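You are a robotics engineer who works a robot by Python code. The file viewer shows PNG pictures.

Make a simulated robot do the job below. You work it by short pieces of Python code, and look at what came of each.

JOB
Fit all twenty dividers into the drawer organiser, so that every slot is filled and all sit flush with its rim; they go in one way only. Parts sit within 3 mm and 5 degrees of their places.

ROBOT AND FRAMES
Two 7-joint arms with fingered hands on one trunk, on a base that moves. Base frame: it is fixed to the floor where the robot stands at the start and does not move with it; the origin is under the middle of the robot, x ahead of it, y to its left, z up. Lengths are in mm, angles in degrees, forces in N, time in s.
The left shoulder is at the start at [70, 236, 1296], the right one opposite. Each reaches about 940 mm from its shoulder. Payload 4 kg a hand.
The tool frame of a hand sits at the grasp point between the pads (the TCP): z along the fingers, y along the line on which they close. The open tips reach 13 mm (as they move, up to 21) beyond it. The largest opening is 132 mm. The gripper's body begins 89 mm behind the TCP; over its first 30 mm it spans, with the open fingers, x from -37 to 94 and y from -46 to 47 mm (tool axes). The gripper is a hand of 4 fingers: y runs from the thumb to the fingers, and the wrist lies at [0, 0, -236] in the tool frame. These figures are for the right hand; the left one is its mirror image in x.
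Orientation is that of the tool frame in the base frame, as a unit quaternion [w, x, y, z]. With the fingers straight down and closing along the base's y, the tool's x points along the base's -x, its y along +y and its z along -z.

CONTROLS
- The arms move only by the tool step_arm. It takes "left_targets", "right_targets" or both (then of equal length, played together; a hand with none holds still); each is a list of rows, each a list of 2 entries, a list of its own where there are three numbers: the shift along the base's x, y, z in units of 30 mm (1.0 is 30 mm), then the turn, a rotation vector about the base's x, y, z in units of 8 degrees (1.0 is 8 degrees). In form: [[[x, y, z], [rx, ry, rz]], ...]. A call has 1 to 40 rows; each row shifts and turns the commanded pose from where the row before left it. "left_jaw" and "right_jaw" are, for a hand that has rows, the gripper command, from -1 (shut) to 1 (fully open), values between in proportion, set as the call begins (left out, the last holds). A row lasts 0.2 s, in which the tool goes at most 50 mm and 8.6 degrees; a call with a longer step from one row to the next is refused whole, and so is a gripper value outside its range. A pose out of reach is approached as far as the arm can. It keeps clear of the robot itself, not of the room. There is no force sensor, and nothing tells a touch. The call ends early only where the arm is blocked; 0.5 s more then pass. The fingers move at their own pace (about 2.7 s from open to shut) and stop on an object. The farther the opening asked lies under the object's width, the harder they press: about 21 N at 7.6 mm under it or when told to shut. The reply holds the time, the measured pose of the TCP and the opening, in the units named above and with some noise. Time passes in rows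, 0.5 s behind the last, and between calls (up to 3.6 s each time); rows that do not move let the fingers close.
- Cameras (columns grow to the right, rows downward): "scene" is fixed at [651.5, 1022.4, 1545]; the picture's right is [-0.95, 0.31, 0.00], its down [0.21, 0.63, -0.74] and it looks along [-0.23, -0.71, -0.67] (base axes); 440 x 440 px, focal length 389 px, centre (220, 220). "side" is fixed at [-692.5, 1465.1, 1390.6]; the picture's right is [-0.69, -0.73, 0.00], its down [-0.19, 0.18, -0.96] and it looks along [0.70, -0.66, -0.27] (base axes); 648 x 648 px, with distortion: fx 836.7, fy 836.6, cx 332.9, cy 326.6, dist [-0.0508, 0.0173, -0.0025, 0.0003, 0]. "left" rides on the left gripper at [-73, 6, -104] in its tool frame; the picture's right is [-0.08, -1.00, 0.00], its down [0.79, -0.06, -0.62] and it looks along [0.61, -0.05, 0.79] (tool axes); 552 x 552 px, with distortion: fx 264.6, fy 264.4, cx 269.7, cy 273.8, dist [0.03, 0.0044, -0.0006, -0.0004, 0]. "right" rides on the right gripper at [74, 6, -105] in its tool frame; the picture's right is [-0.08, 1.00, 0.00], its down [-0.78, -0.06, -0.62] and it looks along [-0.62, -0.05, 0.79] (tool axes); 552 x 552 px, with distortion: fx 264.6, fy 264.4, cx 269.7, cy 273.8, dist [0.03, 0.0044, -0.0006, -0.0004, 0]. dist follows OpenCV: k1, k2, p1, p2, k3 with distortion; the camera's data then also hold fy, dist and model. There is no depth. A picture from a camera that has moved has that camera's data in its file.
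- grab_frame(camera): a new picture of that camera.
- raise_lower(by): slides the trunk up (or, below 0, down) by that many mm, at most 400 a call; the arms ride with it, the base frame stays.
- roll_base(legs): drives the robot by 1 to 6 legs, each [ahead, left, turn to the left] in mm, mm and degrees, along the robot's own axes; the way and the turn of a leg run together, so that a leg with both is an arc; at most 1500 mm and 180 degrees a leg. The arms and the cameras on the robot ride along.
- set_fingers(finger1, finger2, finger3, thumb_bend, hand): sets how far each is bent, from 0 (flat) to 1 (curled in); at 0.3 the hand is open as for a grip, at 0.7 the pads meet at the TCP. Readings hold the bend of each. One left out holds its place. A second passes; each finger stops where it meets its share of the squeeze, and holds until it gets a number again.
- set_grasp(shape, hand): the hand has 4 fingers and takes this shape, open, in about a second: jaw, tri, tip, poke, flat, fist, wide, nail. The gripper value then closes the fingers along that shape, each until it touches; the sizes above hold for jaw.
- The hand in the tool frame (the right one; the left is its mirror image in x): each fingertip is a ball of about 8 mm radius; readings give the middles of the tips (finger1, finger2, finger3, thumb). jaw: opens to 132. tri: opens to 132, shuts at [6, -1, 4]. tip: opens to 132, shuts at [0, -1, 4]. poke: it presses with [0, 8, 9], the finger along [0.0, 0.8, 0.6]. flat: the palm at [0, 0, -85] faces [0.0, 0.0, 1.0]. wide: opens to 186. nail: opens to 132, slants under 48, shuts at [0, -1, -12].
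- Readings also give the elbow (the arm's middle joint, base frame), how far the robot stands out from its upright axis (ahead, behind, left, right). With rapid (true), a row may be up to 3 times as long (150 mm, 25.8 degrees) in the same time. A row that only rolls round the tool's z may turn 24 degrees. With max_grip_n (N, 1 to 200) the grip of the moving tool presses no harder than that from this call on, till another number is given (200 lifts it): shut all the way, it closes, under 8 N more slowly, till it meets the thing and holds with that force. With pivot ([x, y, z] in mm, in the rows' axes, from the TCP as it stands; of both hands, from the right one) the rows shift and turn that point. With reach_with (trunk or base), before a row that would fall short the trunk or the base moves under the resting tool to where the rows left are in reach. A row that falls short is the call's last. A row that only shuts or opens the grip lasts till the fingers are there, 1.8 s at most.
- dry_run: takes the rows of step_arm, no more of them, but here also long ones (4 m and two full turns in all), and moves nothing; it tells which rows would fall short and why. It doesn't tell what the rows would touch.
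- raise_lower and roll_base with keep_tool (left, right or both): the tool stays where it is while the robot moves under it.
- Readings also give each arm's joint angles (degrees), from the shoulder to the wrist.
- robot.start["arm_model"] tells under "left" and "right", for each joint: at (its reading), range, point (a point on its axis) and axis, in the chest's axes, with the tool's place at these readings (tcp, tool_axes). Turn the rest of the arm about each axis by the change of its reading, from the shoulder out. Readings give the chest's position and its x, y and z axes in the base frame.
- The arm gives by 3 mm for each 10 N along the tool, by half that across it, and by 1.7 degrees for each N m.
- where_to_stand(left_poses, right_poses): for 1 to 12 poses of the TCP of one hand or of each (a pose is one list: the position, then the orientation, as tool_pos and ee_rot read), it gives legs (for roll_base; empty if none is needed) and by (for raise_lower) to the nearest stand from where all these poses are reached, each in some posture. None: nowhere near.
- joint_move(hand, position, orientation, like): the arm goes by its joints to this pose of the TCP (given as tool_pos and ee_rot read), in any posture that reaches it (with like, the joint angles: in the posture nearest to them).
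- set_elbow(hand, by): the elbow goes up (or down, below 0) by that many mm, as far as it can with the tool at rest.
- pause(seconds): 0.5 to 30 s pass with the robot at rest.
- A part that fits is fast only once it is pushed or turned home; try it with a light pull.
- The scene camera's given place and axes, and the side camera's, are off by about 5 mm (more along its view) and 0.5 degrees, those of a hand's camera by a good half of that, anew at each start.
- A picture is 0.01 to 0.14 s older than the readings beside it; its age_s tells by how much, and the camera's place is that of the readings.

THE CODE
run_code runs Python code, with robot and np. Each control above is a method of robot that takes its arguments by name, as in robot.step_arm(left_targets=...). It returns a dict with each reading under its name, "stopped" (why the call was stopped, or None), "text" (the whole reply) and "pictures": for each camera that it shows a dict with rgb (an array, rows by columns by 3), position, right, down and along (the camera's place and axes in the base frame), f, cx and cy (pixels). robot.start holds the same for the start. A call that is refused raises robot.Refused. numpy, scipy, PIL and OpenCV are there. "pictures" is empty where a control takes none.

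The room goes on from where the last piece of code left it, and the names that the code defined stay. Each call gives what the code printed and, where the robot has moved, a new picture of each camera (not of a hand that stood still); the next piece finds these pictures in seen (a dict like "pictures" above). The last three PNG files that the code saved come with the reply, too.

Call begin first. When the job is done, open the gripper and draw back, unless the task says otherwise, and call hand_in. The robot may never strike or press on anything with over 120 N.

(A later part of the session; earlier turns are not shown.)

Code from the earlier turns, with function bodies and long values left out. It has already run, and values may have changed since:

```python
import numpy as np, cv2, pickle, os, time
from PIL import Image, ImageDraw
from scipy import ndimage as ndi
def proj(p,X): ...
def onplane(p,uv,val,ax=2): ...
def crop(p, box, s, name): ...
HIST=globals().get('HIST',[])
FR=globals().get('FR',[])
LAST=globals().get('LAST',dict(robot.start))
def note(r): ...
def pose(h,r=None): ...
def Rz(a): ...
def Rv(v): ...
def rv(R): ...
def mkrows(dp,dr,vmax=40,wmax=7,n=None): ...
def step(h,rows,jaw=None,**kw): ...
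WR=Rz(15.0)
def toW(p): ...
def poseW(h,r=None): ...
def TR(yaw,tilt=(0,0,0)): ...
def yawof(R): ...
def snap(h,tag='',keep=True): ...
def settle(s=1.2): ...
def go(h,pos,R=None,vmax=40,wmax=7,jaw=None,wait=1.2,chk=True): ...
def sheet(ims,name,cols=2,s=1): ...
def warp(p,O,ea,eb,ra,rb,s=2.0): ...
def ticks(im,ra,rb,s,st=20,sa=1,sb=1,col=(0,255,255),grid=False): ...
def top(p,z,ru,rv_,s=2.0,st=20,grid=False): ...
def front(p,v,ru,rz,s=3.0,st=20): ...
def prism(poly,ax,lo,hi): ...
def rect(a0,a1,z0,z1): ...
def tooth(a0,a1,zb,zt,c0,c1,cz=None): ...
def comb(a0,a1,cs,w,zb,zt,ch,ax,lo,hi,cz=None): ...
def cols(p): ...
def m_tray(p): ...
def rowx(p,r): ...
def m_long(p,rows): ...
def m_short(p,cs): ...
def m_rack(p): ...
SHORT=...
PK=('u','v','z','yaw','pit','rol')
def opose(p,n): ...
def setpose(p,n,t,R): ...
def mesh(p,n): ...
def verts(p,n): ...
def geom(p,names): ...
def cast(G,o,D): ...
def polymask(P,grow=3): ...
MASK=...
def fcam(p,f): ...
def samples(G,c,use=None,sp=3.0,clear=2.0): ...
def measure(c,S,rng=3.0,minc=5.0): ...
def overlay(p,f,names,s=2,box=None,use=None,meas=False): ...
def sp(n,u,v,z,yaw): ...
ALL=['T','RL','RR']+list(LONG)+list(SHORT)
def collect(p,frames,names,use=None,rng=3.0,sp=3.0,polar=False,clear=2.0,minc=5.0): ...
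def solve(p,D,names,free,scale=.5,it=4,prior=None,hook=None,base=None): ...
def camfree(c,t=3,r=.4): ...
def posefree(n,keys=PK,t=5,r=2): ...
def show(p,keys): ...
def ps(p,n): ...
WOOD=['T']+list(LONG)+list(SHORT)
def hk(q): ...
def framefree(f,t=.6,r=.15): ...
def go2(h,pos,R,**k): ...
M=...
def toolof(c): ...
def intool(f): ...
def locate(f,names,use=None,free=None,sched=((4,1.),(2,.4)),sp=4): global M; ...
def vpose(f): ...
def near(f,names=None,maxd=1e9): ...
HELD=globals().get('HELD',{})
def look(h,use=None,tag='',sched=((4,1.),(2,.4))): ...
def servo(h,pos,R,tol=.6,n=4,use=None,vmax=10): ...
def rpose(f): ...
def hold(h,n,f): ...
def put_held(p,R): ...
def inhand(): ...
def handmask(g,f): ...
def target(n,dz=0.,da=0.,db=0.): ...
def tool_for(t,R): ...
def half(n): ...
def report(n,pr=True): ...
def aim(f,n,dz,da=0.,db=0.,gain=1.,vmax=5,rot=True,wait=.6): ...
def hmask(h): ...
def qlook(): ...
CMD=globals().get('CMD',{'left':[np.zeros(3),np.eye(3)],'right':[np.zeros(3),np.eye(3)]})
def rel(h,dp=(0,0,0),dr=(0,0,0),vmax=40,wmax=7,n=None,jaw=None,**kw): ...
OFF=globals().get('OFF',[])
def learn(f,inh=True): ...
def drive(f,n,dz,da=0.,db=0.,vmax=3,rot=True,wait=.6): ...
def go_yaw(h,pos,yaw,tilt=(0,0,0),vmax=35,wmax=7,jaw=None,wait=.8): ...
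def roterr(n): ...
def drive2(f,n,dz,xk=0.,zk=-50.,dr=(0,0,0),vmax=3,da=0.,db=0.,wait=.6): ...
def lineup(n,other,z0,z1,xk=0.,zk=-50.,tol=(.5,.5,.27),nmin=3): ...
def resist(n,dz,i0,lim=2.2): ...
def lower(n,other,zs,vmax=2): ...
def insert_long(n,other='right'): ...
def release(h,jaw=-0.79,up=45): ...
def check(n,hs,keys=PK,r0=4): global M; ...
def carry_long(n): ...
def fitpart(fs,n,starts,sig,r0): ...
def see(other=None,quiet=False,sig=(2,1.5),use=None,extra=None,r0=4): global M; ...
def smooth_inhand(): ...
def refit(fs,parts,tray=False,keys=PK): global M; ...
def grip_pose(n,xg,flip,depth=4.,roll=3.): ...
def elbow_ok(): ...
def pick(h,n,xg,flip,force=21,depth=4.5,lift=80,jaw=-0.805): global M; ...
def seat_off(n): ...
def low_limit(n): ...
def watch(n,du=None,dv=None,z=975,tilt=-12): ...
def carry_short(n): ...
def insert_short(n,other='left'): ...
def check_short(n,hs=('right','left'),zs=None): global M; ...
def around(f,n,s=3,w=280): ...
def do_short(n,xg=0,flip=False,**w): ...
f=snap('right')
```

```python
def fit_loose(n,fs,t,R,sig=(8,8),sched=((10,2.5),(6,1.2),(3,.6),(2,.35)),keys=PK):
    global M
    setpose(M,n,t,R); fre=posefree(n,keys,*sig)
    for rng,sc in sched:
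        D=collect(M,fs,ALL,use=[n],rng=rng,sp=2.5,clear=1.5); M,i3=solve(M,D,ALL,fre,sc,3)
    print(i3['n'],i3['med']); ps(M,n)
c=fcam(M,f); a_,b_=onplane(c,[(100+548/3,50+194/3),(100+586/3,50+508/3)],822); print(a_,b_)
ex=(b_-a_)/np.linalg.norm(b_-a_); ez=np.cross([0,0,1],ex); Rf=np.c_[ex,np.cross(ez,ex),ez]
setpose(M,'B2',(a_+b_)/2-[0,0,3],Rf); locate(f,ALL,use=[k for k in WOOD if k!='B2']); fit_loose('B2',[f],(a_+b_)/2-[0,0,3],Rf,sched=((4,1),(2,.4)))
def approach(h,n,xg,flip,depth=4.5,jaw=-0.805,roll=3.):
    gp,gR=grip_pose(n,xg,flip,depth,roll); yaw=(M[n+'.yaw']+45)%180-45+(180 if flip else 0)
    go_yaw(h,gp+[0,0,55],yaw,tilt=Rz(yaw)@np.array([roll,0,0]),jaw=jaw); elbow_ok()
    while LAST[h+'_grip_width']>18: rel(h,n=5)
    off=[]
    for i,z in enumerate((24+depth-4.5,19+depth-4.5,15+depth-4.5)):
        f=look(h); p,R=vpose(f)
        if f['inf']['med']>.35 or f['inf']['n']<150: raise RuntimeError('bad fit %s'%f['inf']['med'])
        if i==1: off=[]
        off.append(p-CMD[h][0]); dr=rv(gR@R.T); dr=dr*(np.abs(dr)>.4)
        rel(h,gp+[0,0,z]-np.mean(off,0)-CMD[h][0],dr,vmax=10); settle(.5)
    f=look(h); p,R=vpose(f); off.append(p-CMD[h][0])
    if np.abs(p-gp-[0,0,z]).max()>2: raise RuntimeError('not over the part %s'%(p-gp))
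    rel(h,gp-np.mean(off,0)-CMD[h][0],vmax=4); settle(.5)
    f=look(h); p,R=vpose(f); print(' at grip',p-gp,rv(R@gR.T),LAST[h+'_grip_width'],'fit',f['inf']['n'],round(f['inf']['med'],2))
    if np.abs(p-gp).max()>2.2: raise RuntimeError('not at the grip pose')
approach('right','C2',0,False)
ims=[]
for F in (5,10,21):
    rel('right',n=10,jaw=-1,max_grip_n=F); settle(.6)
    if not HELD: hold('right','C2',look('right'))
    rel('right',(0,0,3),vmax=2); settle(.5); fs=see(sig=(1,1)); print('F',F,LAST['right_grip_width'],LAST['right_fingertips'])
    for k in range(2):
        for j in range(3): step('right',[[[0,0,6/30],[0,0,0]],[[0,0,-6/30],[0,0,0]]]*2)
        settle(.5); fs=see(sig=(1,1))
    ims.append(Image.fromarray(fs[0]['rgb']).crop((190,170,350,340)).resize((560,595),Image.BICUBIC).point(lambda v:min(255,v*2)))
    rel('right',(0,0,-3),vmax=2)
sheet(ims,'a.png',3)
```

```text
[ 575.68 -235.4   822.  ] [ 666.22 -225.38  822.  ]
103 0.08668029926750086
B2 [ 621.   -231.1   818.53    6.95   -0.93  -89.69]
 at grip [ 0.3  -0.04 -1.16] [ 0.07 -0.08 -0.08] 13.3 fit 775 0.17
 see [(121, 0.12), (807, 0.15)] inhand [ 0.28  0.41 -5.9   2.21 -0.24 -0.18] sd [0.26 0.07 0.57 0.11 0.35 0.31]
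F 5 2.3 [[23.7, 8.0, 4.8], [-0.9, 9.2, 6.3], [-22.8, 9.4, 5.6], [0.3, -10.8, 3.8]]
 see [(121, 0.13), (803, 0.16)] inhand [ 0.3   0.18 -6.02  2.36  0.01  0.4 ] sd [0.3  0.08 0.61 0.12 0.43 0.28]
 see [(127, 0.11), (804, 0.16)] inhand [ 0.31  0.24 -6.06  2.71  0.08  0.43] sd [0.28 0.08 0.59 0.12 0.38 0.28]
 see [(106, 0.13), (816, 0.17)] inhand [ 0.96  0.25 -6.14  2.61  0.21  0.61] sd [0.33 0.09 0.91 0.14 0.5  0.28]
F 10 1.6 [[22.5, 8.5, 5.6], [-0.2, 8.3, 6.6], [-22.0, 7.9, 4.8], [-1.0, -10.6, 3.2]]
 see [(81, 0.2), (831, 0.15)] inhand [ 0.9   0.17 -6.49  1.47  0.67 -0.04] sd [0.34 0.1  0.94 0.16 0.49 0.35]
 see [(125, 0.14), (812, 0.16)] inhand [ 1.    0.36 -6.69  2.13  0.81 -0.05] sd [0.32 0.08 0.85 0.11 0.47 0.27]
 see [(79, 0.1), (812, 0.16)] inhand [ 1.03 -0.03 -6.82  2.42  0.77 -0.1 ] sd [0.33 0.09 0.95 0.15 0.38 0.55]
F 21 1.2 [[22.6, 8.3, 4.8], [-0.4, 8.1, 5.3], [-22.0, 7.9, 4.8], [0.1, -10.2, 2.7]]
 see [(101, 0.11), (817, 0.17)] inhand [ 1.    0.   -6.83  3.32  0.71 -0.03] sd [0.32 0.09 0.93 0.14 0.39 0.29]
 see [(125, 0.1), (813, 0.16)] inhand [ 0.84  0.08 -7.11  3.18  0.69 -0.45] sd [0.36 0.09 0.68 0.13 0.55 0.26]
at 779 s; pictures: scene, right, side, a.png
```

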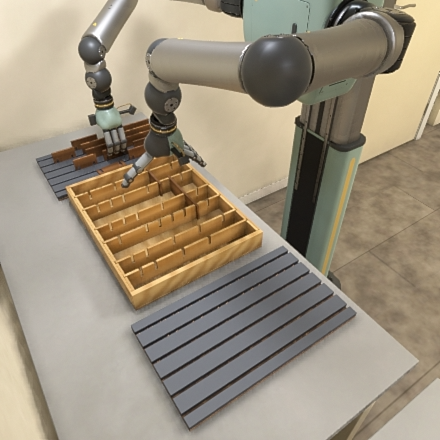

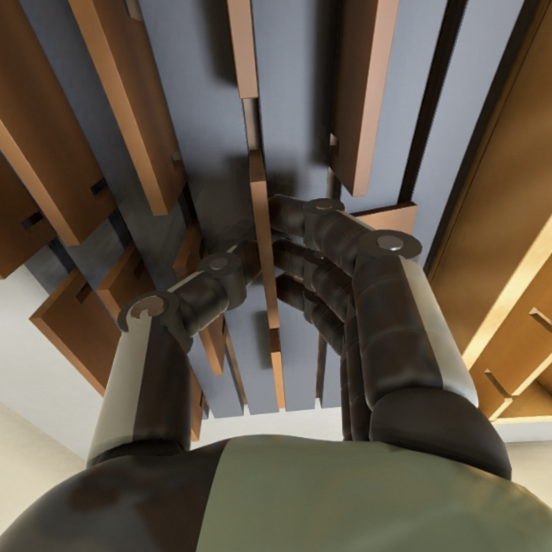

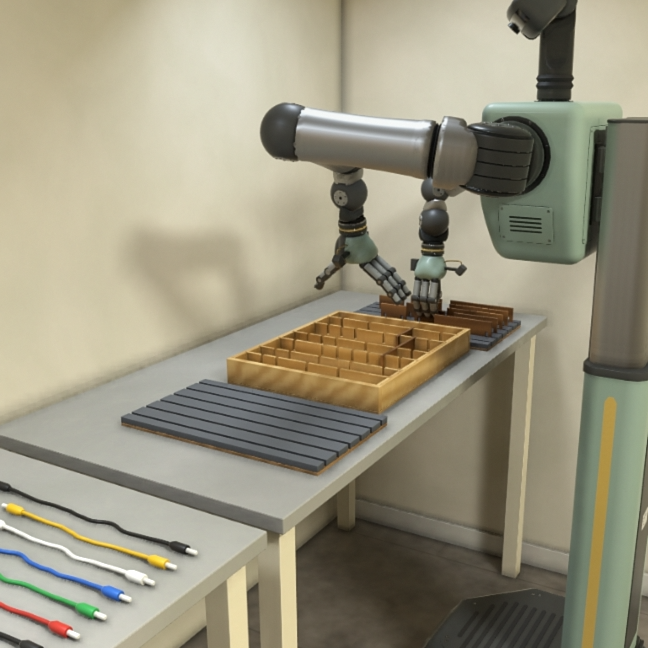

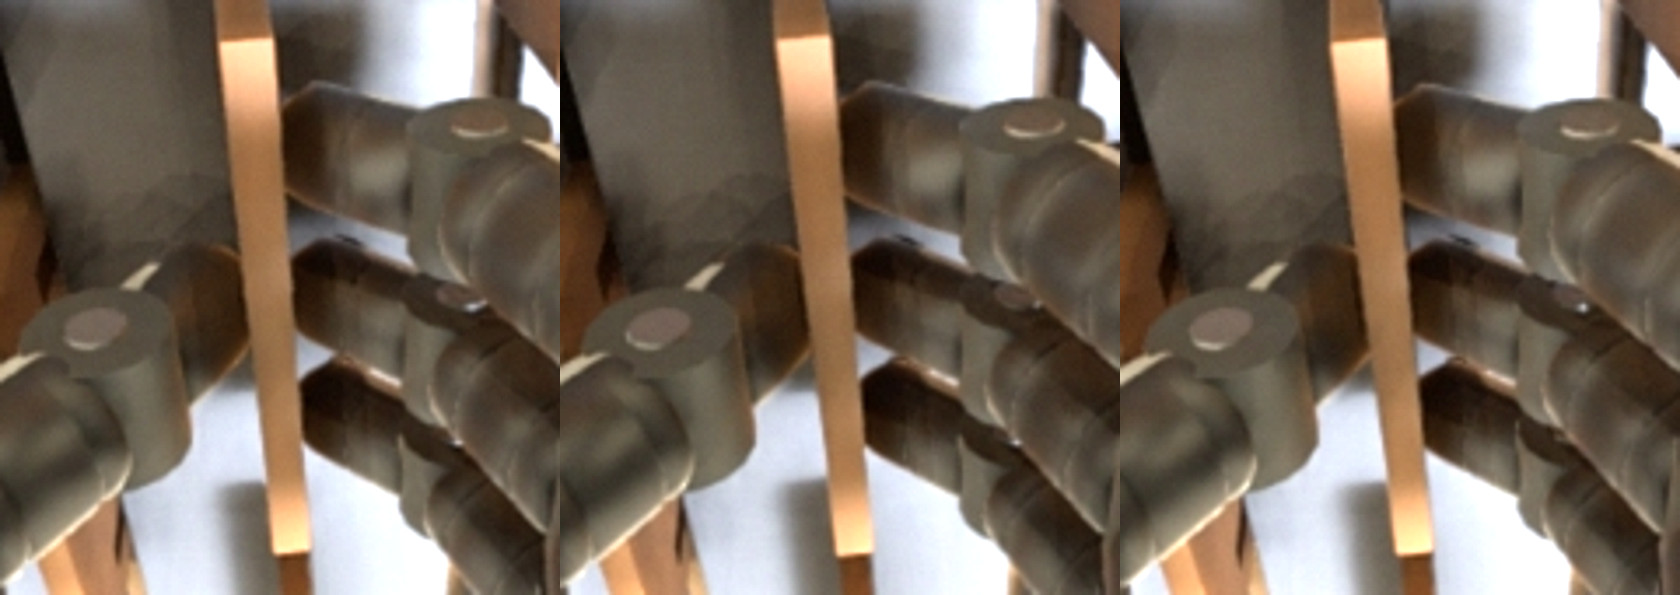

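```python
for h in HIST:
    if 'clock' in h and (712<h['clock']<721): print(h['clock'],WR.T@np.array(h['right_tool_pos']),h['right_joint angles'],h['chest position'],h['right_bend'])
print()
for h in HIST:
    if 'clock' in h and (408<h['clock']<429): print(h['clock'],WR.T@np.array(h['left_tool_pos']),h['left_joint angles'],h['chest position'],h['left_grip_width'],h['left_fingertips'])
g=[f for f in FR if f['tag']=='held B2'][0]; g2=[f for f in FR if f['tag']=='held A2'][0]
sheet([Image.fromarray(x['rgb']).crop((170,110,370,360)).resize((800,1000),Image.BICUBIC).point(lambda v:min(255,int(v*1.6))) for x in(g,g2)],'a.png')
```

```text
712.6 [ 624.75 -280.25  849.3 ] [93.0, 55.6, -118.7, 96.4, -61.5, 1.1, 38.9] [100.4, 98.9, 1294.3] [0.7, 0.7, 0.7, 0.69]
713.2 [ 624.75 -280.25  849.4 ] [93.0, 55.7, -118.7, 96.4, -61.5, 1.1, 38.9] [100.4, 98.9, 1294.3] [0.7, 0.7, 0.7, 0.69]
714.3 [ 624.74 -279.93  858.5 ] [93.9, 56.2, -118.3, 97.1, -62.6, 1.4, 39.0] [100.3, 99.0, 1294.3] [0.7, 0.7, 0.7, 0.69]
715.4 [ 624.29 -281.99  872.2 ] [95.5, 57.0, -117.6, 98.4, -64.6, 1.9, 39.5] [100.4, 98.9, 1294.3] [0.7, 0.7, 0.7, 0.69]
715.9 [ 624.36 -282.11  871.9 ] [95.4, 56.9, -117.6, 98.4, -64.6, 1.9, 39.5] [100.5, 98.8, 1294.3] [0.7, 0.7, 0.7, 0.69]
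717.2 [ 622.75 -280.02  930.7 ] [102.5, 58.8, -116.3, 102.2, -71.2, 5.2, 41.4] [100.2, 98.8, 1293.8] [0.75, 0.7, 0.75, 0.74]
720.9 [ 470.94 -103.2   936.3 ] [103.2, 40.7, -115.8, 137.1, -70.7, -5.6, 2.0] [100.5, 100.8, 1296.3] [0.76, 0.69, 0.76, 0.75]

408.4 [597.68 499.63 849.7 ] [98.0, 62.2, -126.3, 96.7, -60.5, 0.0, -145.9] [100.8, 100.3, 1296.0] 14.9 [[-23.4, 15.1, 5.5], [0.5, 14.8, 4.9], [23.1, 15.4, 5.0], [0.0, -17.1, 3.1]]
410.2 [597.64 499.85 849.6 ] [98.0, 62.2, -126.3, 96.7, -60.6, 0.1, -146.0] [100.8, 100.3, 1296.0] 1.4 [[-23.3, 8.4, 4.8], [-0.3, 9.3, 5.8], [23.1, 8.3, 5.5], [-0.4, -10.1, 2.3]]
410.8 [597.64 499.85 849.6 ] [98.0, 62.2, -126.3, 96.6, -60.6, 0.1, -146.0] [100.8, 100.3, 1296.0] 1.4 [[-23.3, 8.4, 4.8], [-0.3, 9.3, 5.8], [23.1, 8.3, 5.5], [-0.4, -10.1, 2.3]]
412.1 [597.87 499.17 856.7 ] [99.0, 62.7, -126.0, 97.3, -61.7, 0.2, -145.8] [100.9, 100.4, 1296.0] 1.3 [[-23.3, 8.4, 4.8], [-0.3, 9.3, 5.8], [23.3, 9.6, 6.8], [-0.4, -10.1, 2.3]]
413.3 [600.1  500.95 873.2 ] [100.7, 63.3, -125.2, 98.1, -63.9, 0.8, -145.7] [100.7, 100.3, 1296.0] 1.3 [[-23.3, 8.4, 4.8], [-0.3, 9.3, 5.8], [22.9, 7.7, 5.2], [-0.4, -10.1, 2.3]]
413.8 [600.13 501.05 873.1 ] [100.7, 63.3, -125.2, 98.1, -63.9, 0.8, -145.7] [100.8, 100.3, 1296.0] 1.3 [[-23.3, 8.4, 4.8], [-0.3, 9.3, 5.8], [22.9, 7.7, 5.2], [-0.4, -10.1, 2.3]]
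414.9 [599.88 500.49 929.5 ] [110.1, 65.3, -125.9, 102.0, -71.0, 4.1, -144.5] [100.6, 102.0, 1291.8] 1.3 [[-23.3, 8.4, 4.8], [-0.3, 9.3, 5.8], [22.9, 7.7, 5.2], [-0.4, -10.1, 2.3]]
420.1 [609.59  25.18 936.7 ] [100.0, -0.4, -111.3, 87.5, -70.7, 10.8, -91.6] [101.3, 99.4, 1294.9] 1.3 [[-23.3, 8.4, 4.8], [0.4, 7.9, 5.2], [23.0, 8.5, 5.3], [0.0, -9.7, 3.8]]
420.7 [612.85  25.76 927.8 ] [99.1, -1.3, -112.3, 85.5, -70.3, 11.1, -93.2] [101.7, 99.2, 1294.9] 1.3 [[-23.3, 8.4, 4.8], [0.4, 7.9, 5.2], [23.0, 8.5, 5.3], [0.0, -9.7, 3.8]]
421.9 [612.51  25.65 928.2 ] [99.1, -1.3, -112.3, 85.6, -70.3, 11.1, -93.1] [101.4, 99.3, 1294.9] 1.3 [[-23.3, 8.4, 4.8], [0.4, 7.9, 5.2], [23.0, 8.5, 5.3], [0.0, -9.7, 3.8]]
423.2 [610.95  24.09 908.8 ] [97.5, -3.1, -113.9, 83.6, -70.0, 10.3, -93.8] [101.5, 98.9, 1294.9] 1.2 [[-23.3, 8.4, 4.8], [0.4, 7.9, 5.2], [23.2, 8.7, 4.8], [-0.1, -10.2, 3.2]]
423.8 [610.59  24.29 908.8 ] [97.5, -3.0, -113.8, 83.7, -70.0, 10.2, -93.7] [101.4, 99.2, 1294.9] 1.2 [[-23.3, 8.4, 4.8], [0.4, 7.9, 5.2], [23.2, 8.7, 4.8], [-0.1, -10.2, 3.2]]
424.4 [611.48  23.75 910.1 ] [97.5, -3.5, -114.0, 83.3, -70.2, 10.3, -93.6] [101.4, 99.1, 1294.9] 1.2 [[-23.3, 8.4, 4.8], [0.4, 7.9, 5.2], [23.2, 8.7, 4.8], [-0.1, -10.2, 3.2]]
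425.0 [611.39  23.77 910.  ] [97.5, -3.5, -114.0, 83.3, -70.2, 10.2, -93.6] [101.4, 99.2, 1294.9] 1.2 [[-23.3, 8.4, 4.8], [0.4, 7.9, 5.2], [23.2, 8.7, 4.8], [-0.1, -10.2, 3.2]]
425.4 [611.02  25.11 909.3 ] [97.4, -3.5, -114.0, 83.3, -70.4, 10.2, -93.1] [101.4, 99.2, 1294.9] 1.2 [[-23.3, 8.4, 4.8], [0.4, 7.9, 5.2], [23.2, 8.7, 4.8], [-0.1, -10.2, 3.2]]
426.0 [611.02  25.11 909.3 ] [97.4, -3.5, -114.0, 83.3, -70.4, 10.3, -93.2] [101.4, 99.2, 1294.9] 1.2 [[-23.3, 8.4, 4.8], [0.4, 7.9, 5.2], [23.2, 8.7, 4.8], [-0.1, -10.2, 3.2]]
428.6 [609.66  23.51 894.4 ] [96.0, -4.1, -115.0, 82.1, -69.4, 9.4, -93.6] [101.4, 99.2, 1294.9] 1.2 [[-23.3, 8.4, 4.8], [0.4, 7.9, 5.2], [23.2, 8.7, 4.8], [-0.1, -10.2, 3.2]]
at 779 s; pictures: a.png
```

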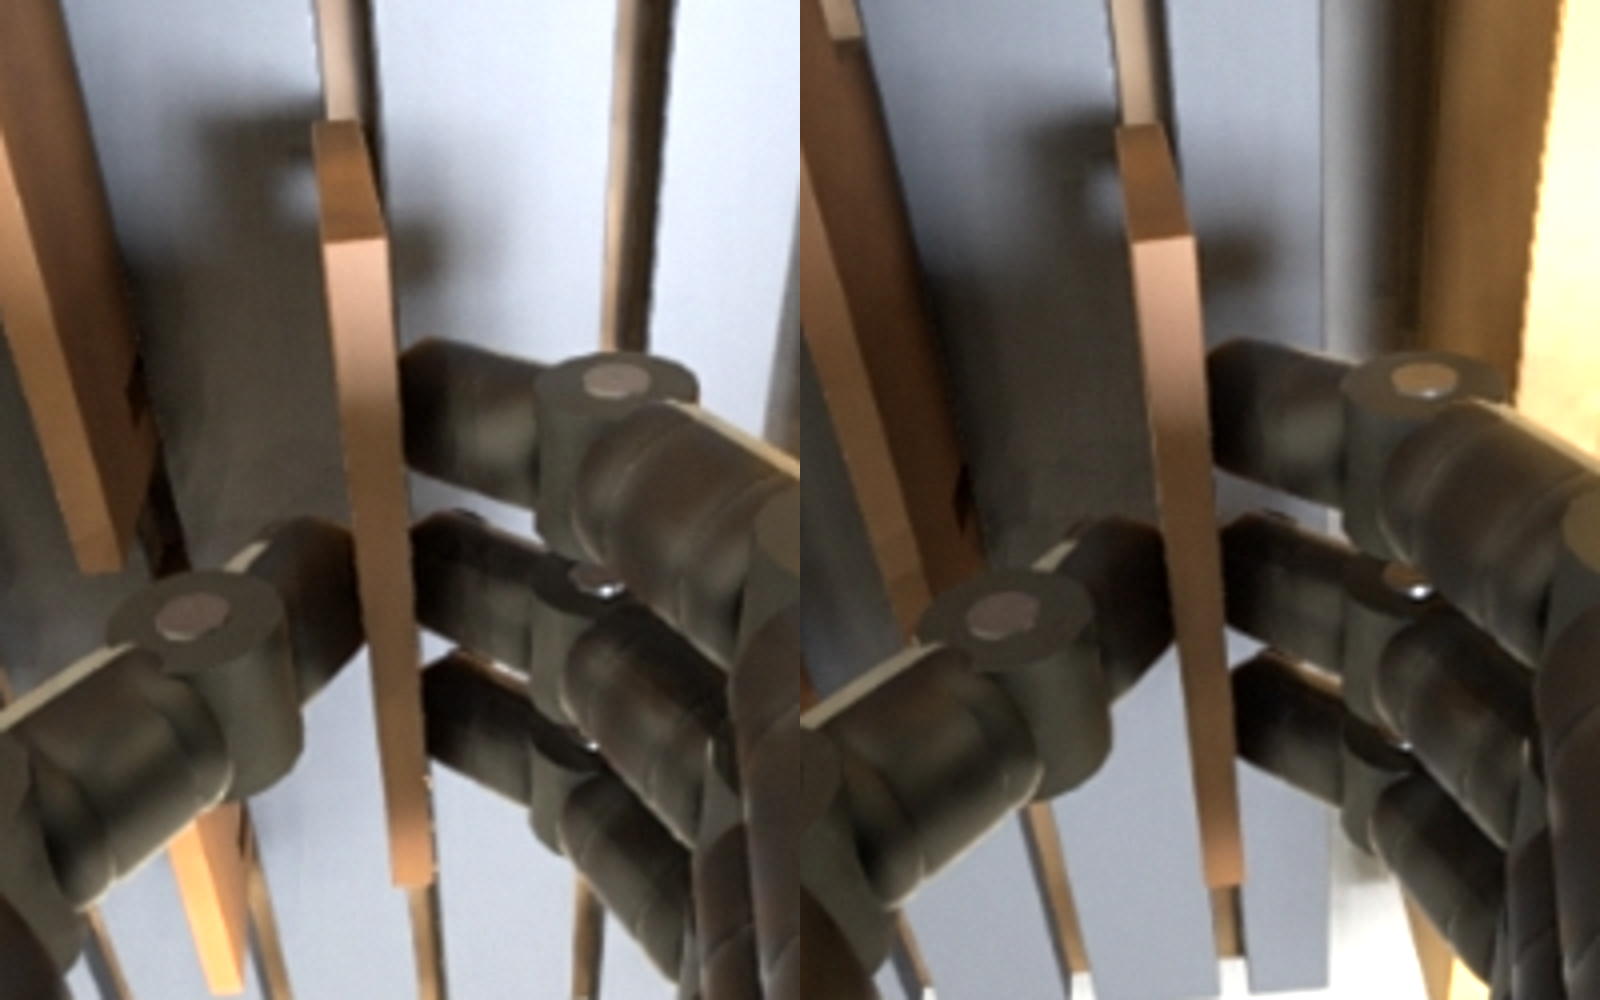

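```python
def ends(f):
    """rows of the two ends and column of the held part's top face in the picture, straight from the pixels"""
    im=f['rgb'].astype(float)[...,0]; c=fcam(M,f); t,R=opose(M,HELD['n']); L=half(HELD['n'])+11.8; out=[]
    for s in(-1,1):
        uv=proj(c,t+R@np.array([s*L,0,0])); x=int(round(uv[0])); y=int(round(uv[1])); pr=im[y-9:y+10,x-2:x+3].mean(1); g=np.abs(np.gradient(ndi.gaussian_filter1d(pr,.7))); k=np.clip(g.argmax(),1,17)
        out.append(y-9+k+.5*(g[k-1]-g[k+1])/(g[k-1]-2*g[k]+g[k+1]))
    return np.array(out)
ax=np.array([np.cos(np.radians(1.1)),np.sin(np.radians(1.1)),0])
rel('right',(0,0,7),vmax=3); settle(.5)
for F in (21,200,7):
    rel('right',n=3,jaw=-1,max_grip_n=F); print('F',F)
    for k in range(6):
        for d in (15,-30,30,-30,15): rel('right',ax*d,vmax=15)
        settle(.5); fs=see(sig=(1,1),quiet=True); print(inhand(),ends(fs[0]),LAST['right_grip_width'])
```

```text
F 21
[ 0.95  0.16 -7.24  3.7   0.5  -0.36] [180.69 327.89] 1.0
[ 1.05  0.48 -7.39  4.04  0.12 -0.02] [180.22 328.38] 1.7
[ 1.09  0.65 -7.46  3.87  0.19  0.08] [180.09 328.36] 1.6
[ 1.06  0.31 -7.28  3.93  0.08 -0.08] [180.04 328.16] 1.0
[ 0.95  0.1  -7.06  3.13  0.28 -0.24] [180.47 327.86] 1.0
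[ 0.87 -0.34 -6.93  1.14  0.37 -0.12] [180.63 327.79] 0.9
F 200
[ 0.88 -0.23 -6.94  1.83  0.33 -0.34] [180.63 327.84] 0.9
[ 0.9  -0.08 -6.95  2.93  0.17 -0.65] [180.6  327.88] 0.8
[ 0.91 -0.47 -6.93  1.15  0.02 -0.12] [180.37 328.08] 0.8
[ 0.93 -0.46 -6.89  1.48  0.08 -0.19] [180.36 327.91] 0.8
[ 0.89 -0.43 -6.81  1.8   0.14 -0.28] [180.47 327.82] 0.8
[ 0.8  -0.27 -6.75  2.17  0.33 -0.61] [180.68 327.64] 0.7
F 7
[ 0.58 -0.56 -6.26  1.27  0.43 -0.39] [180.85 326.99] 1.5
[ 0.67 -0.34 -6.24  2.07  0.73 -0.05] [180.74 326.75] 1.3
[ 0.77 -0.17 -6.49  1.46  0.36  0.25] [180.46 327.3 ] 1.4
[ 0.93  0.14 -6.79  1.8   0.68  0.53] [180.51 327.16] 1.5
[ 1.31  0.39 -6.62  3.29  0.33  0.67] [178.92 328.09] 1.4
[ 1.    0.34 -6.63  3.55  0.39 -0.08] [179.87 327.03] 1.3
at 867 s; pictures: scene, right, side
```

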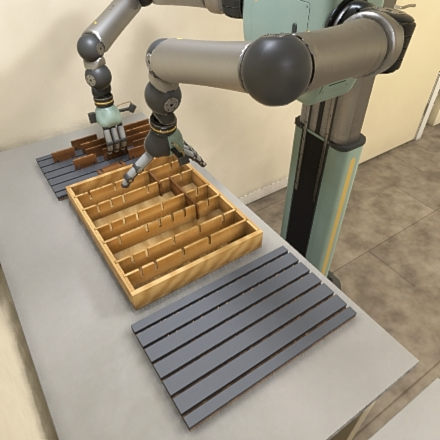

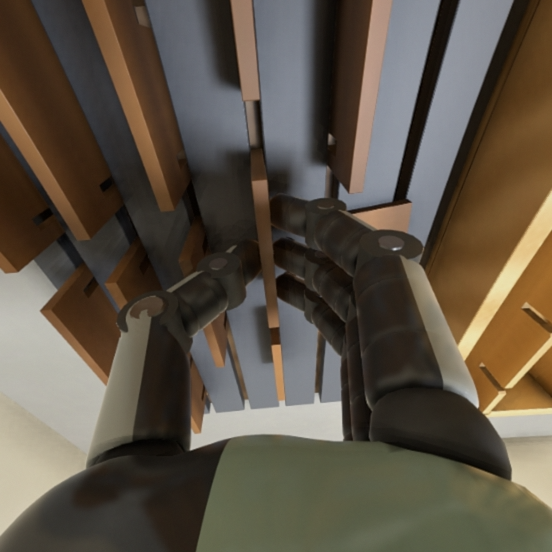

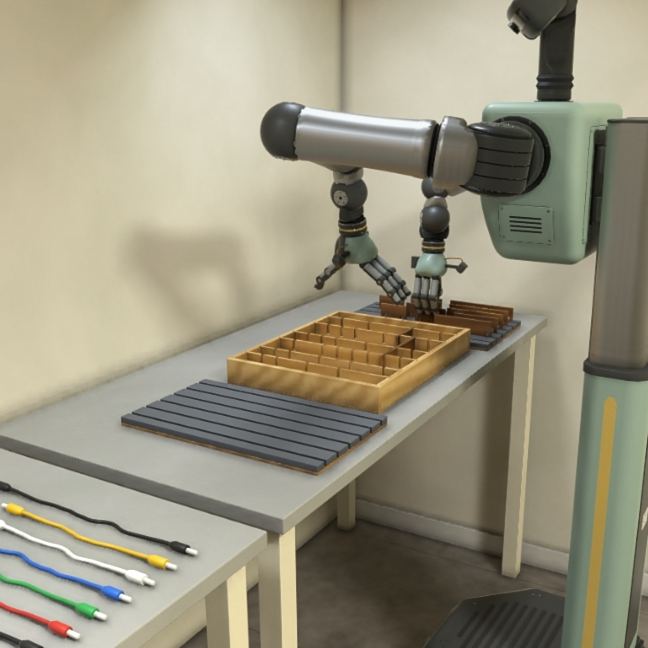

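```python
lib16 = r'''
def still_held(h):
    T=np.array(LAST[h+'_fingertips'])
    if min(T[0,1],T[2,1])<4: raise RuntimeError('lost the part %s'%T)
def lift(h,to=930):
    n=HELD['n']
    for z,v in((878,3),(to,7)):
        rel(h,(0,0,z-M[n+'.z']),vmax=v); settle(.8); still_held(h); fs=see(sig=(1,1))
        if abs(M[n+'.z']-z)>4 or fs[0]['fit'][0][1]>.5: raise RuntimeError('part did not come up')
    return fs
def grab(h,n,force=8):
    rel(h,n=10,jaw=-1,max_grip_n=force); settle(.6)
    hold(h,n,look(h)); print(' gripped',LAST[h+'_grip_width'],inhand())
def carry_short(n):
    h=HELD['h']; pt,Rt=tool_for(*target(n,78)); y=yawof(Rt)
    go_yaw(h,pt+[0,0,6],y,tilt=rv(Rt@TR(y).T),vmax=14,wmax=4,wait=.5); still_held(h)
def low_limit(n,r=8.7):
    c=np.array([M['c%d'%i] for i in SHORT[n]]); c=c-(c.max()+c.min())/2; lim=9.
    for x in(-23,0,23):
        P=HELD['R'].T@(np.array([x,10,5.3])-HELD['t']); d=np.maximum(0,np.abs(c-P[0])-3).min()
        if d<r: lim=max(lim,-P[2]+np.sqrt(r*r-d*d))
    return lim
def finish_short(n):
    fs=insert_short(n); a=around(fs[0],n,2)
    release('right',jaw=-.8); fs=check_short(n); sheet([a]+[around(f,n,2) for f in fs],'a.png',3)
    if np.abs(report(n,False)).max()>1.5: raise RuntimeError('not seated')
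def reach_ok(n):
    t,R=target(n,0); p,R0=poseW('right'); Rt=TR(91,(0,-4,0))
    r=robot.dry_run(right_targets=mkrows(WR@(t+[0,0,80]-p),WR@rv(Rt@R0.T),n=6)+mkrows([0,0,-78],[0,0,0],n=2))
    if 'every row is in reach' not in r['text']: raise RuntimeError(r['text'])
def do_short(n,xg=0,flip=False,depth=4.5,force=8,**w):
    p,R=poseW('right')
    if p[2]<925: rel('right',(0,0,930-p[2]),vmax=15)
    reach_ok(n); watch(n,**w)
    approach('right',n,xg,flip,depth); grab('right',n,force); lift('right')
    carry_short(n); finish_short(n)
'''
open('lib16.py','w').write(lib16); exec(lib16)
rel('right',n=3,jaw=-1,max_grip_n=8)
reach_ok('C2'); watch('C2',du=-90,dv=170,z=970)
lift('right')
carry_short('C2'); finish_short('C2')
```

```text
Traceback (most recent call last):
  File "code61", line 41, in <module>
    reach_ok('C2'); watch('C2',du=-90,dv=170,z=970)
    ~~~~~~~~^^^^^^
RuntimeError: right hand would fall short: row 6, 7, 8 (row 6: the arm would meet the other arm; short by 22.0 mm and 5.0 degrees; the last pose is in reach with the trunk moved by -150.0 mm; with reach_with the robot looks for a place from which the rows are in reach)
right fingertips at the last pose, as now bent (base frame): [[620.0, 199.0, 851.0], [614.0, 221.0, 850.0], [608.0, 243.0, 850.0], [632.0, 226.0, 855.0]]
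at 868 s; pictures: scene, side
```

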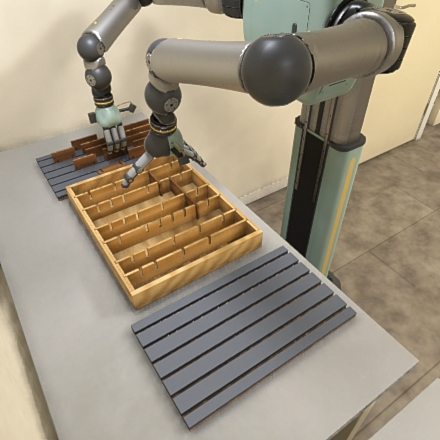

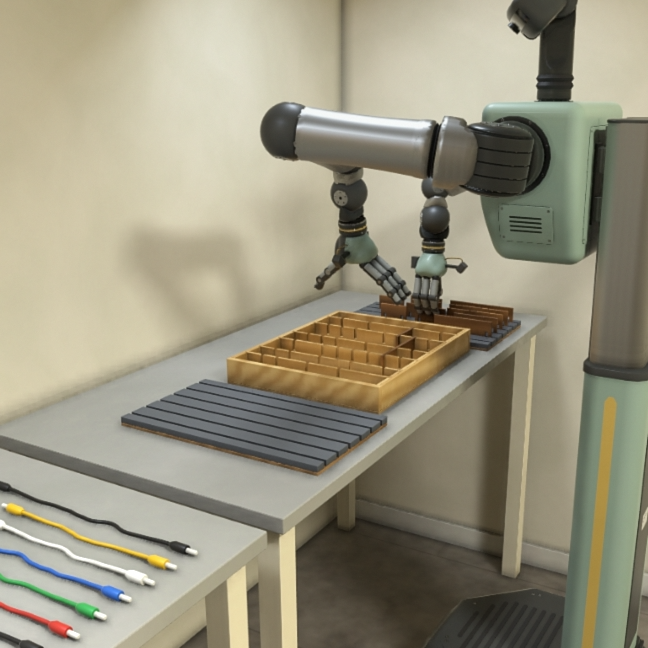

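```python
s=open('lib16.py').read().replace("TR(91,(0,-4,0))","TR(91,(0,4,0))").replace("reach_ok(n); watch(n,**w)","watch(n,**w); reach_ok(n)"); open('lib16.py','w').write(s); exec(s)
watch('C2',du=-90,dv=175,z=970); reach_ok('C2')
lift('right')
carry_short('C2'); finish_short('C2')
```

```text
see [(108, 0.07), (802, 0.16)] inhand [ 1.01 -0.1  -6.38  3.52  0.57 -0.  ] sd [0.35 0.1  0.67 0.14 0.55 0.24]
 see [(152, 0.16), (888, 0.13)] inhand [ 0.9  -0.08 -6.15  2.91  0.48  0.08] sd [0.34 0.12 0.65 0.12 0.56 0.24]
 see [(144, 0.13), (28, 0.24), (1112, 0.21), (1909, 0.14)] inhand [ 0.21  0.07 -6.02  3.79 -2.51 -0.45] sd [0.16 0.34 0.96 0.12 0.89 0.24]
  C2 bottom -end [ 3.4 -2.3 83.2] +end [ 3.3 -1.9 86.3] | top -end [ 0.8 -1.8 83.1] +end [ 0.7 -1.3 86.2]
 lined up after 3 fit [(128, 0.14), (25, 0.14), (1120, 0.23), (1867, 0.14)] inhand [ 0.38  0.05 -5.74  3.56 -1.23 -0.35] rot [ 0.05 -0.07  0.03]
  C2 bottom -end [-0.4  0.1 55.4] +end [-0.4  0.  55.3] | top -end [-0.3 -0.  55.4] +end [-0.3 -0.  55.3]
  C2 bottom -end [-0.1 -0.7 42. ] +end [-0.1 -0.4 41.5] | top -end [ 0.3 -0.4 42. ] +end [ 0.3 -0.1 41.5]
  C2 bottom -end [-0.2 -1.6 31.3] +end [-0.2 -1.4 30.5] | top -end [ 0.5 -1.4 31.3] +end [ 0.5 -1.2 30.5]
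  C2 bottom -end [-1.   0.5 30.2] +end [-1.   0.6 29.5] | top -end [-0.4  0.7 30.2] +end [-0.5  0.8 29.5]
 limit 18.2
  C2 bottom -end [-1.4  0.4 22.5] +end [-1.4  0.3 22.3] | top -end [-1.2  1.2 22.5] +end [-1.2  1.1 22.3]
Traceback (most recent call last):
  File "code62", line 5, in <module>
    carry_short('C2'); finish_short('C2')
                       ~~~~~~~~~~~~^^^^^^
RuntimeError: resistance [ 0.55 -0.07 -0.87  0.73 -0.17  0.24]
at 895 s; pictures: scene, right, left, side
```

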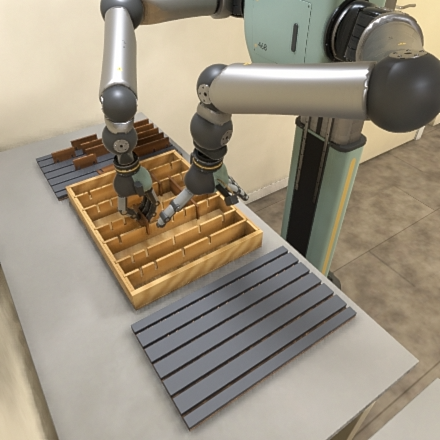

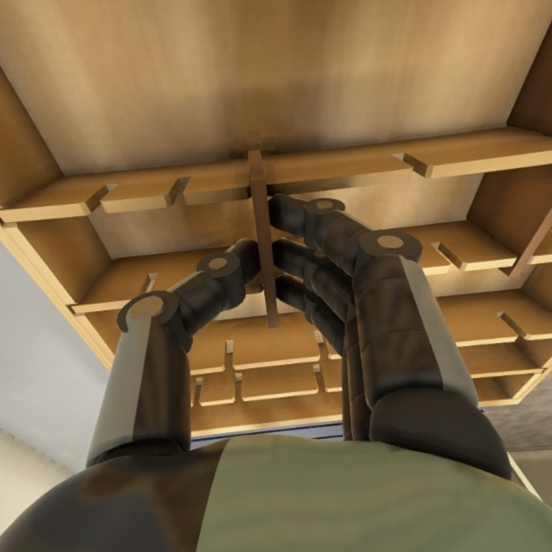

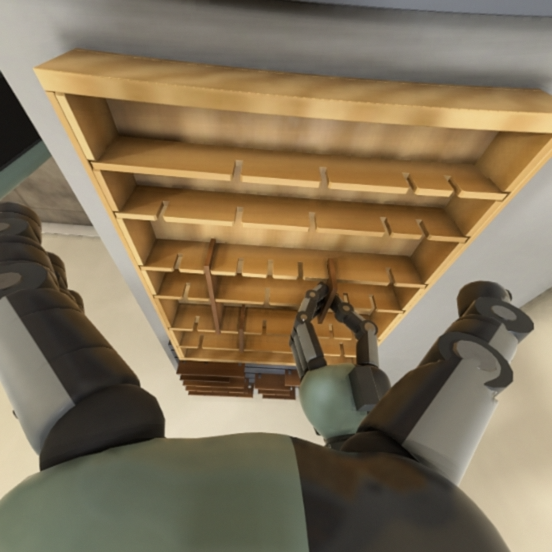

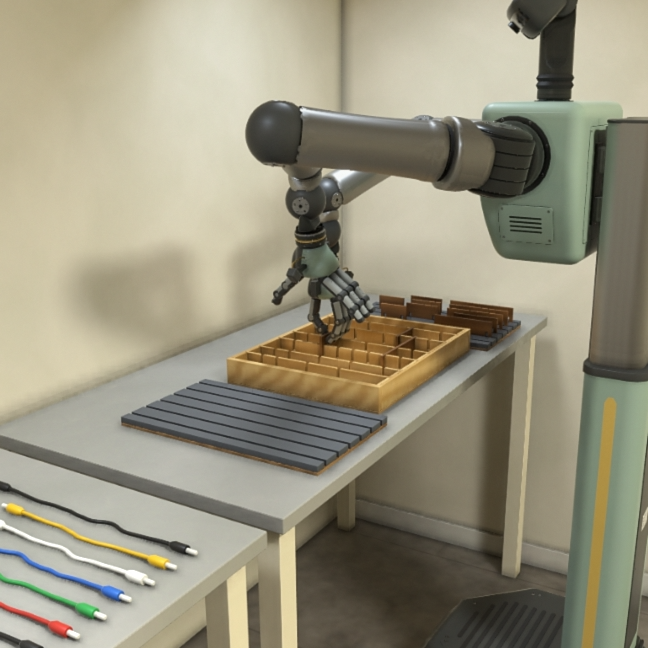

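```python
f0,g0=FR[-2:]; print(seat_off('C2'),vpose(f0)[0]-CMD['right'][0]-np.mean(OFF[-6:],0),np.array(OFF)-np.mean(OFF,0))
rel('right',(0,0,7),vmax=2); settle(.6); fs=see('left'); report('C2'); print(vpose(fs[0])[0]-CMD['right'][0]-np.mean(OFF[-6:],0))
sheet([overlay(M,f0,ALL,4,box=(170,130,370,350),use=['L1','L5']),overlay(M,fs[0],ALL,4,box=(170,130,370,350),use=['C2','L1','L5'])],'a.png')
overlay(M,fs[1],ALL,7,box=(250,230,410,350),use=['C2','L1','L5']).save('b.png')
```

```text
[-0.22 -0.26] [-0.84 -0.14  3.38] [[-0.5  -0.23 -0.3 ]
 [-0.49 -0.3  -0.08]
 [ 0.04  0.05  0.48]
 [ 1.26  0.4  -0.18]
 [-0.31  0.09  0.08]]
 see [(130, 0.14), (15, 0.29), (1090, 0.25), (1811, 0.14)] inhand [ 0.85  0.   -6.27  3.85  0.45 -0.45] sd [0.13 0.42 0.78 0.14 0.64 0.22]
  C2 bottom -end [-1.8  0.1 25.9] +end [-1.8  0.2 24.6] | top -end [-0.7  0.3 25.9] +end [-0.8  0.5 24.6]
[-0.07  0.12 -0.52]
at 896 s; pictures: scene, right, side, a.png, b.png
```

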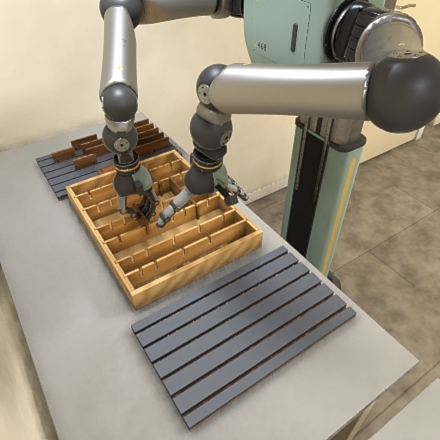

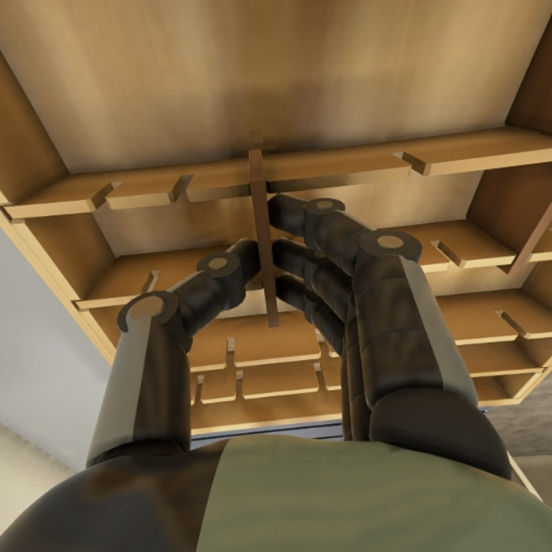

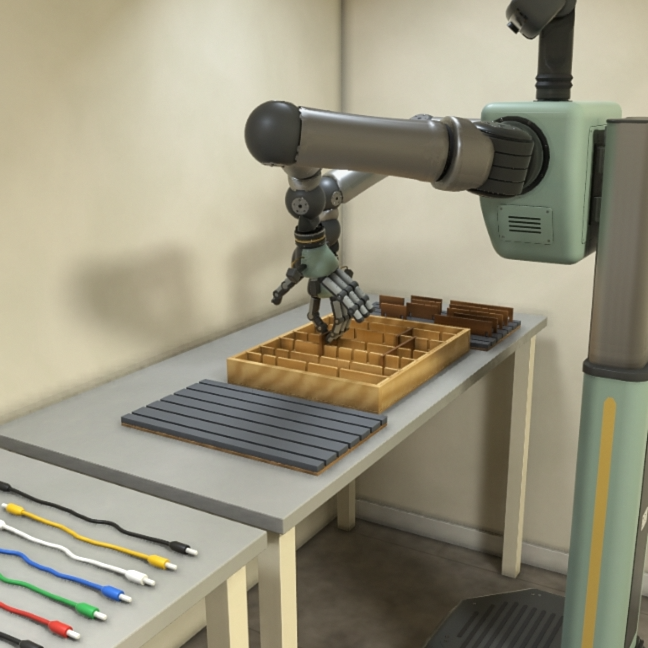

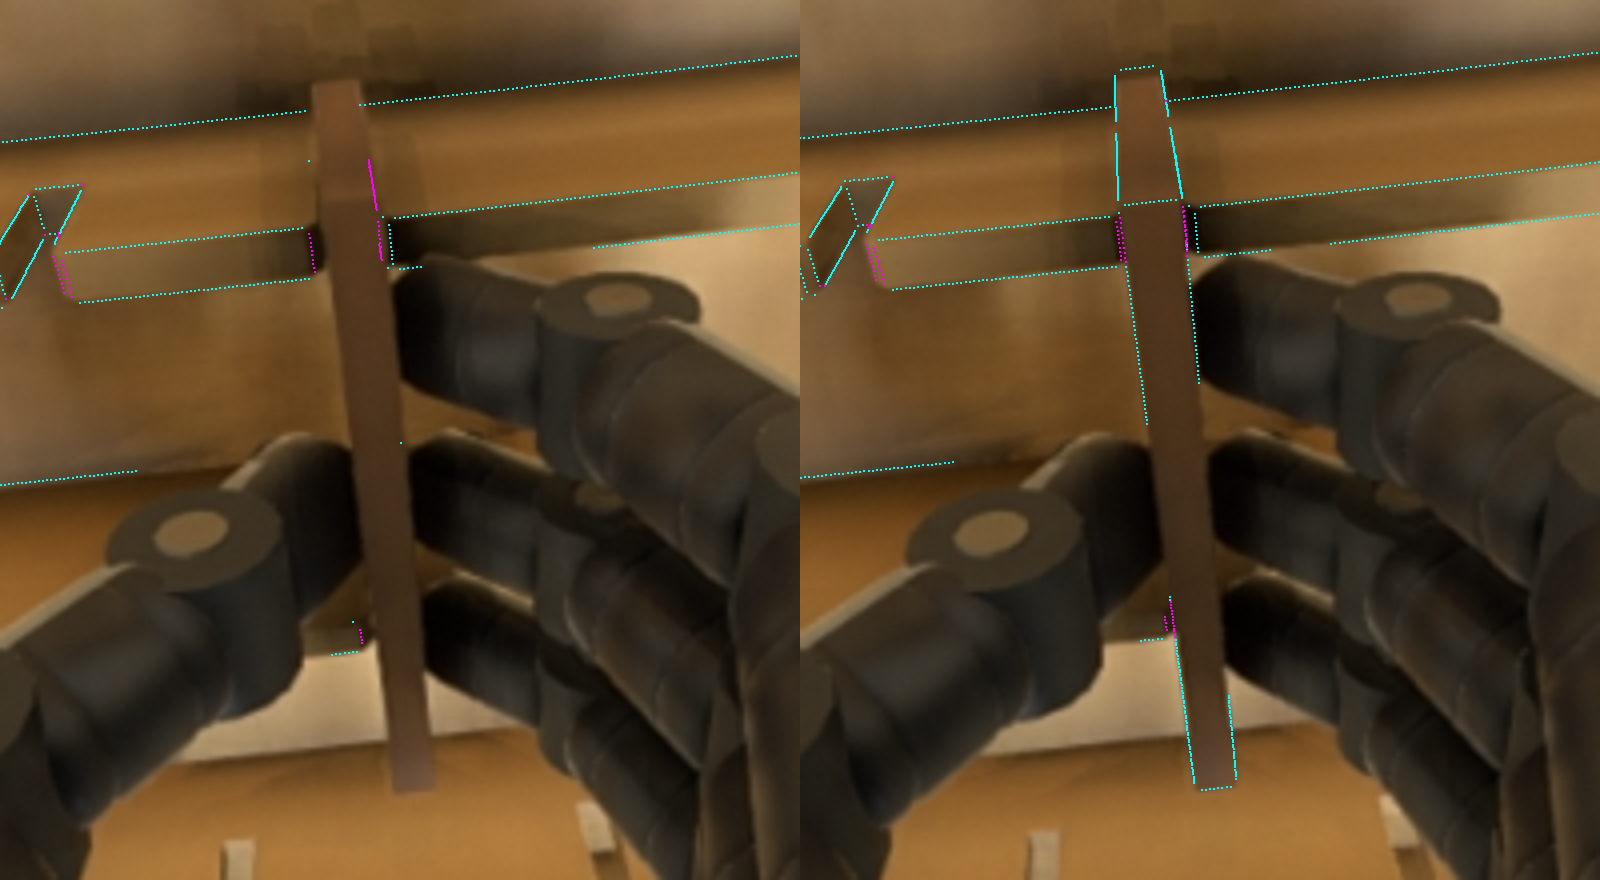

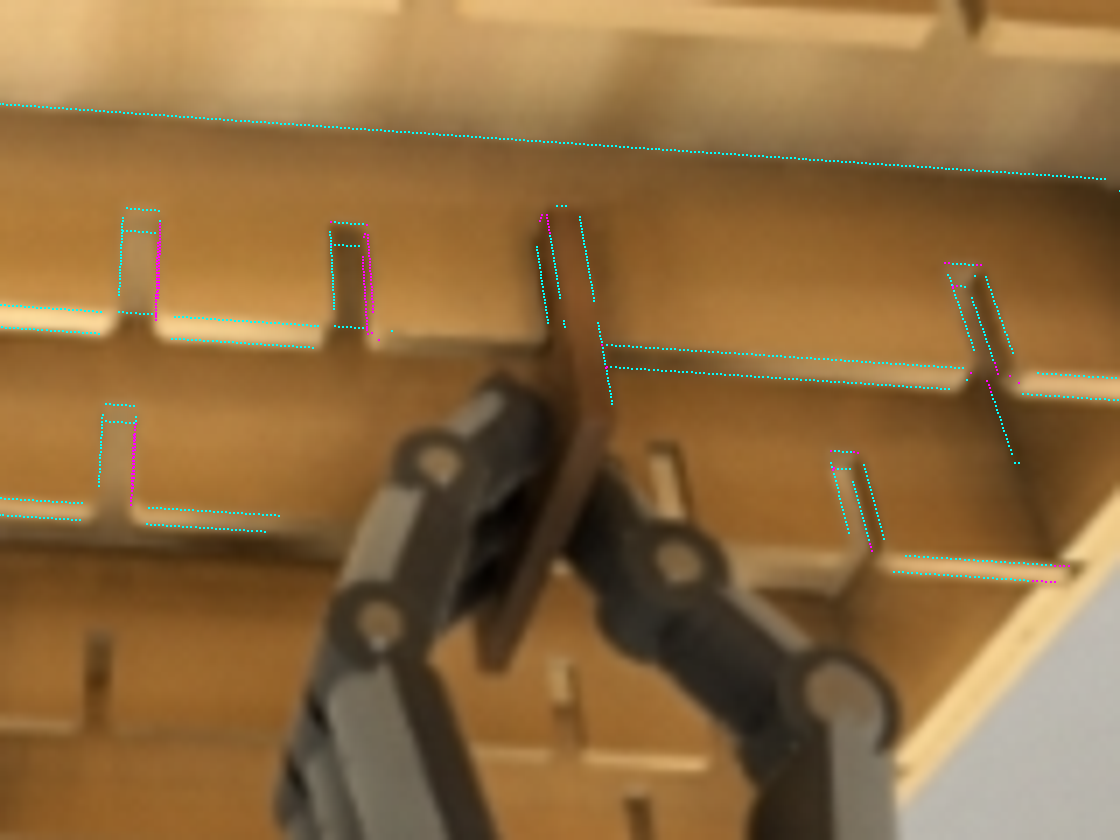

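```python
lib17 = r'''
def handmask(g,f):
    p,R=vpose(f); c=fcam(M,g); s=1 if f['cam']=='right' else -1; m=np.zeros(g['rgb'].shape[:2],np.uint8); q=dict(c); q['dist']=None
    o=max(0,(f['rd'][f['cam']+'_grip_width']-2)/2)
    def cap(a,b,r0,r1):
        for w in np.linspace(0,1,12):
            X=p+R@(np.array(a)*(1-w)+np.array(b)*w); d=X-c['position']; z=d@c['along']
            if z<30 or z<.5*np.linalg.norm(d): continue
            uv=proj(c,X); cv2.circle(m,tuple(int(round(v)) for v in uv),int(round((r0*(1-w)+r1*w)*c['f']/z*np.linalg.norm(d)/z+1)),1,-1)
    for x in(-23,0,23): cap((x,9+o,5.3),(x,28+o*.7,-7),8.3,9.5); cap((x,28+o*.7,-7),(x,41+o*.4,-41),9.5,12); cap((x,41+o*.4,-41),(x,33,-90),12,12)
    cap((0,-10-o,3),(0,-26-o*.7,-11),8.5,10.5); cap((0,-26-o*.7,-11),(0,-47-o*.4,-39),10.5,13); cap((0,-47-o*.4,-39),(0,-33,-90),13,16)
    def box(x0,x1,y0,y1,z0,z1): return [(x,y,z) for x in(x0,x1) for y in(y0,y1) for z in(z0,z1)]
    for pts in [box(-45,45,-50,50,-260,-82),box(s*45,s*100,-25,35,-140,-85)]:
        X=np.array(pts,float)@R.T+p; z=(X-c['position'])@c['along']
        if (z<10).all(): continue
        X=X+np.maximum(0,10-z)[:,None]*c['along']; uv=np.clip(proj(q,X),-5000,5000); cv2.fillConvexPoly(m,cv2.convexHull(uv.astype(np.int32)),1)
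    return m>0
def watch(n,side=None,dist=150,az=55,z=965,tilt=14):
    """left camera looks at the place of n from the near (-1) or far (+1) side"""
    t=target(n)[0]; side=side or (1 if t[0]<590 else -1)
    d=np.array([side*np.sin(np.radians(az)),np.cos(np.radians(az)),0]); yaw=np.degrees(np.arctan2(d[1],d[0]))
    pos=t+d*dist; pos[2]=z
    go_yaw('left',pos,yaw,tilt=np.cross([0,0,1],d)*tilt,wait=.6)
'''
open('lib17.py','w').write(lib17); exec(lib17)
rel('right',(0,0,26),vmax=3)
watch('C2',dist=160)
fs=see('left'); report('C2'); fs=see('left'); report('C2')
overlay(M,fs[1],ALL,5,box=(170,180,390,380),use=['C2','L1','L5']).save('a.png')
```

```text
see [(126, 0.13), (77, 0.15), (1110, 0.22), (1720, 0.14)] inhand [-0.02  0.21 -5.48  4.46  0.33 -0.48] sd [0.14 0.41 0.38 0.12 0.6  0.28]
  C2 bottom -end [-2.1 -0.8 50.7] +end [-2.1 -0.6 49.6] | top -end [-1.2  0.  50.7] +end [-1.2  0.2 49.6]
 see [(126, 0.13), (76, 0.15), (1116, 0.22), (1728, 0.15)] inhand [ 0.27  0.18 -5.24  4.43 -0.2  -0.51] sd [0.13 0.23 0.35 0.11 0.41 0.28]
  C2 bottom -end [-1.9 -0.8 50.2] +end [-1.9 -0.6 49.7] | top -end [-1.5 -0.  50.2] +end [-1.5  0.2 49.7]
at 901 s; pictures: scene, right, left, side, a.png
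```

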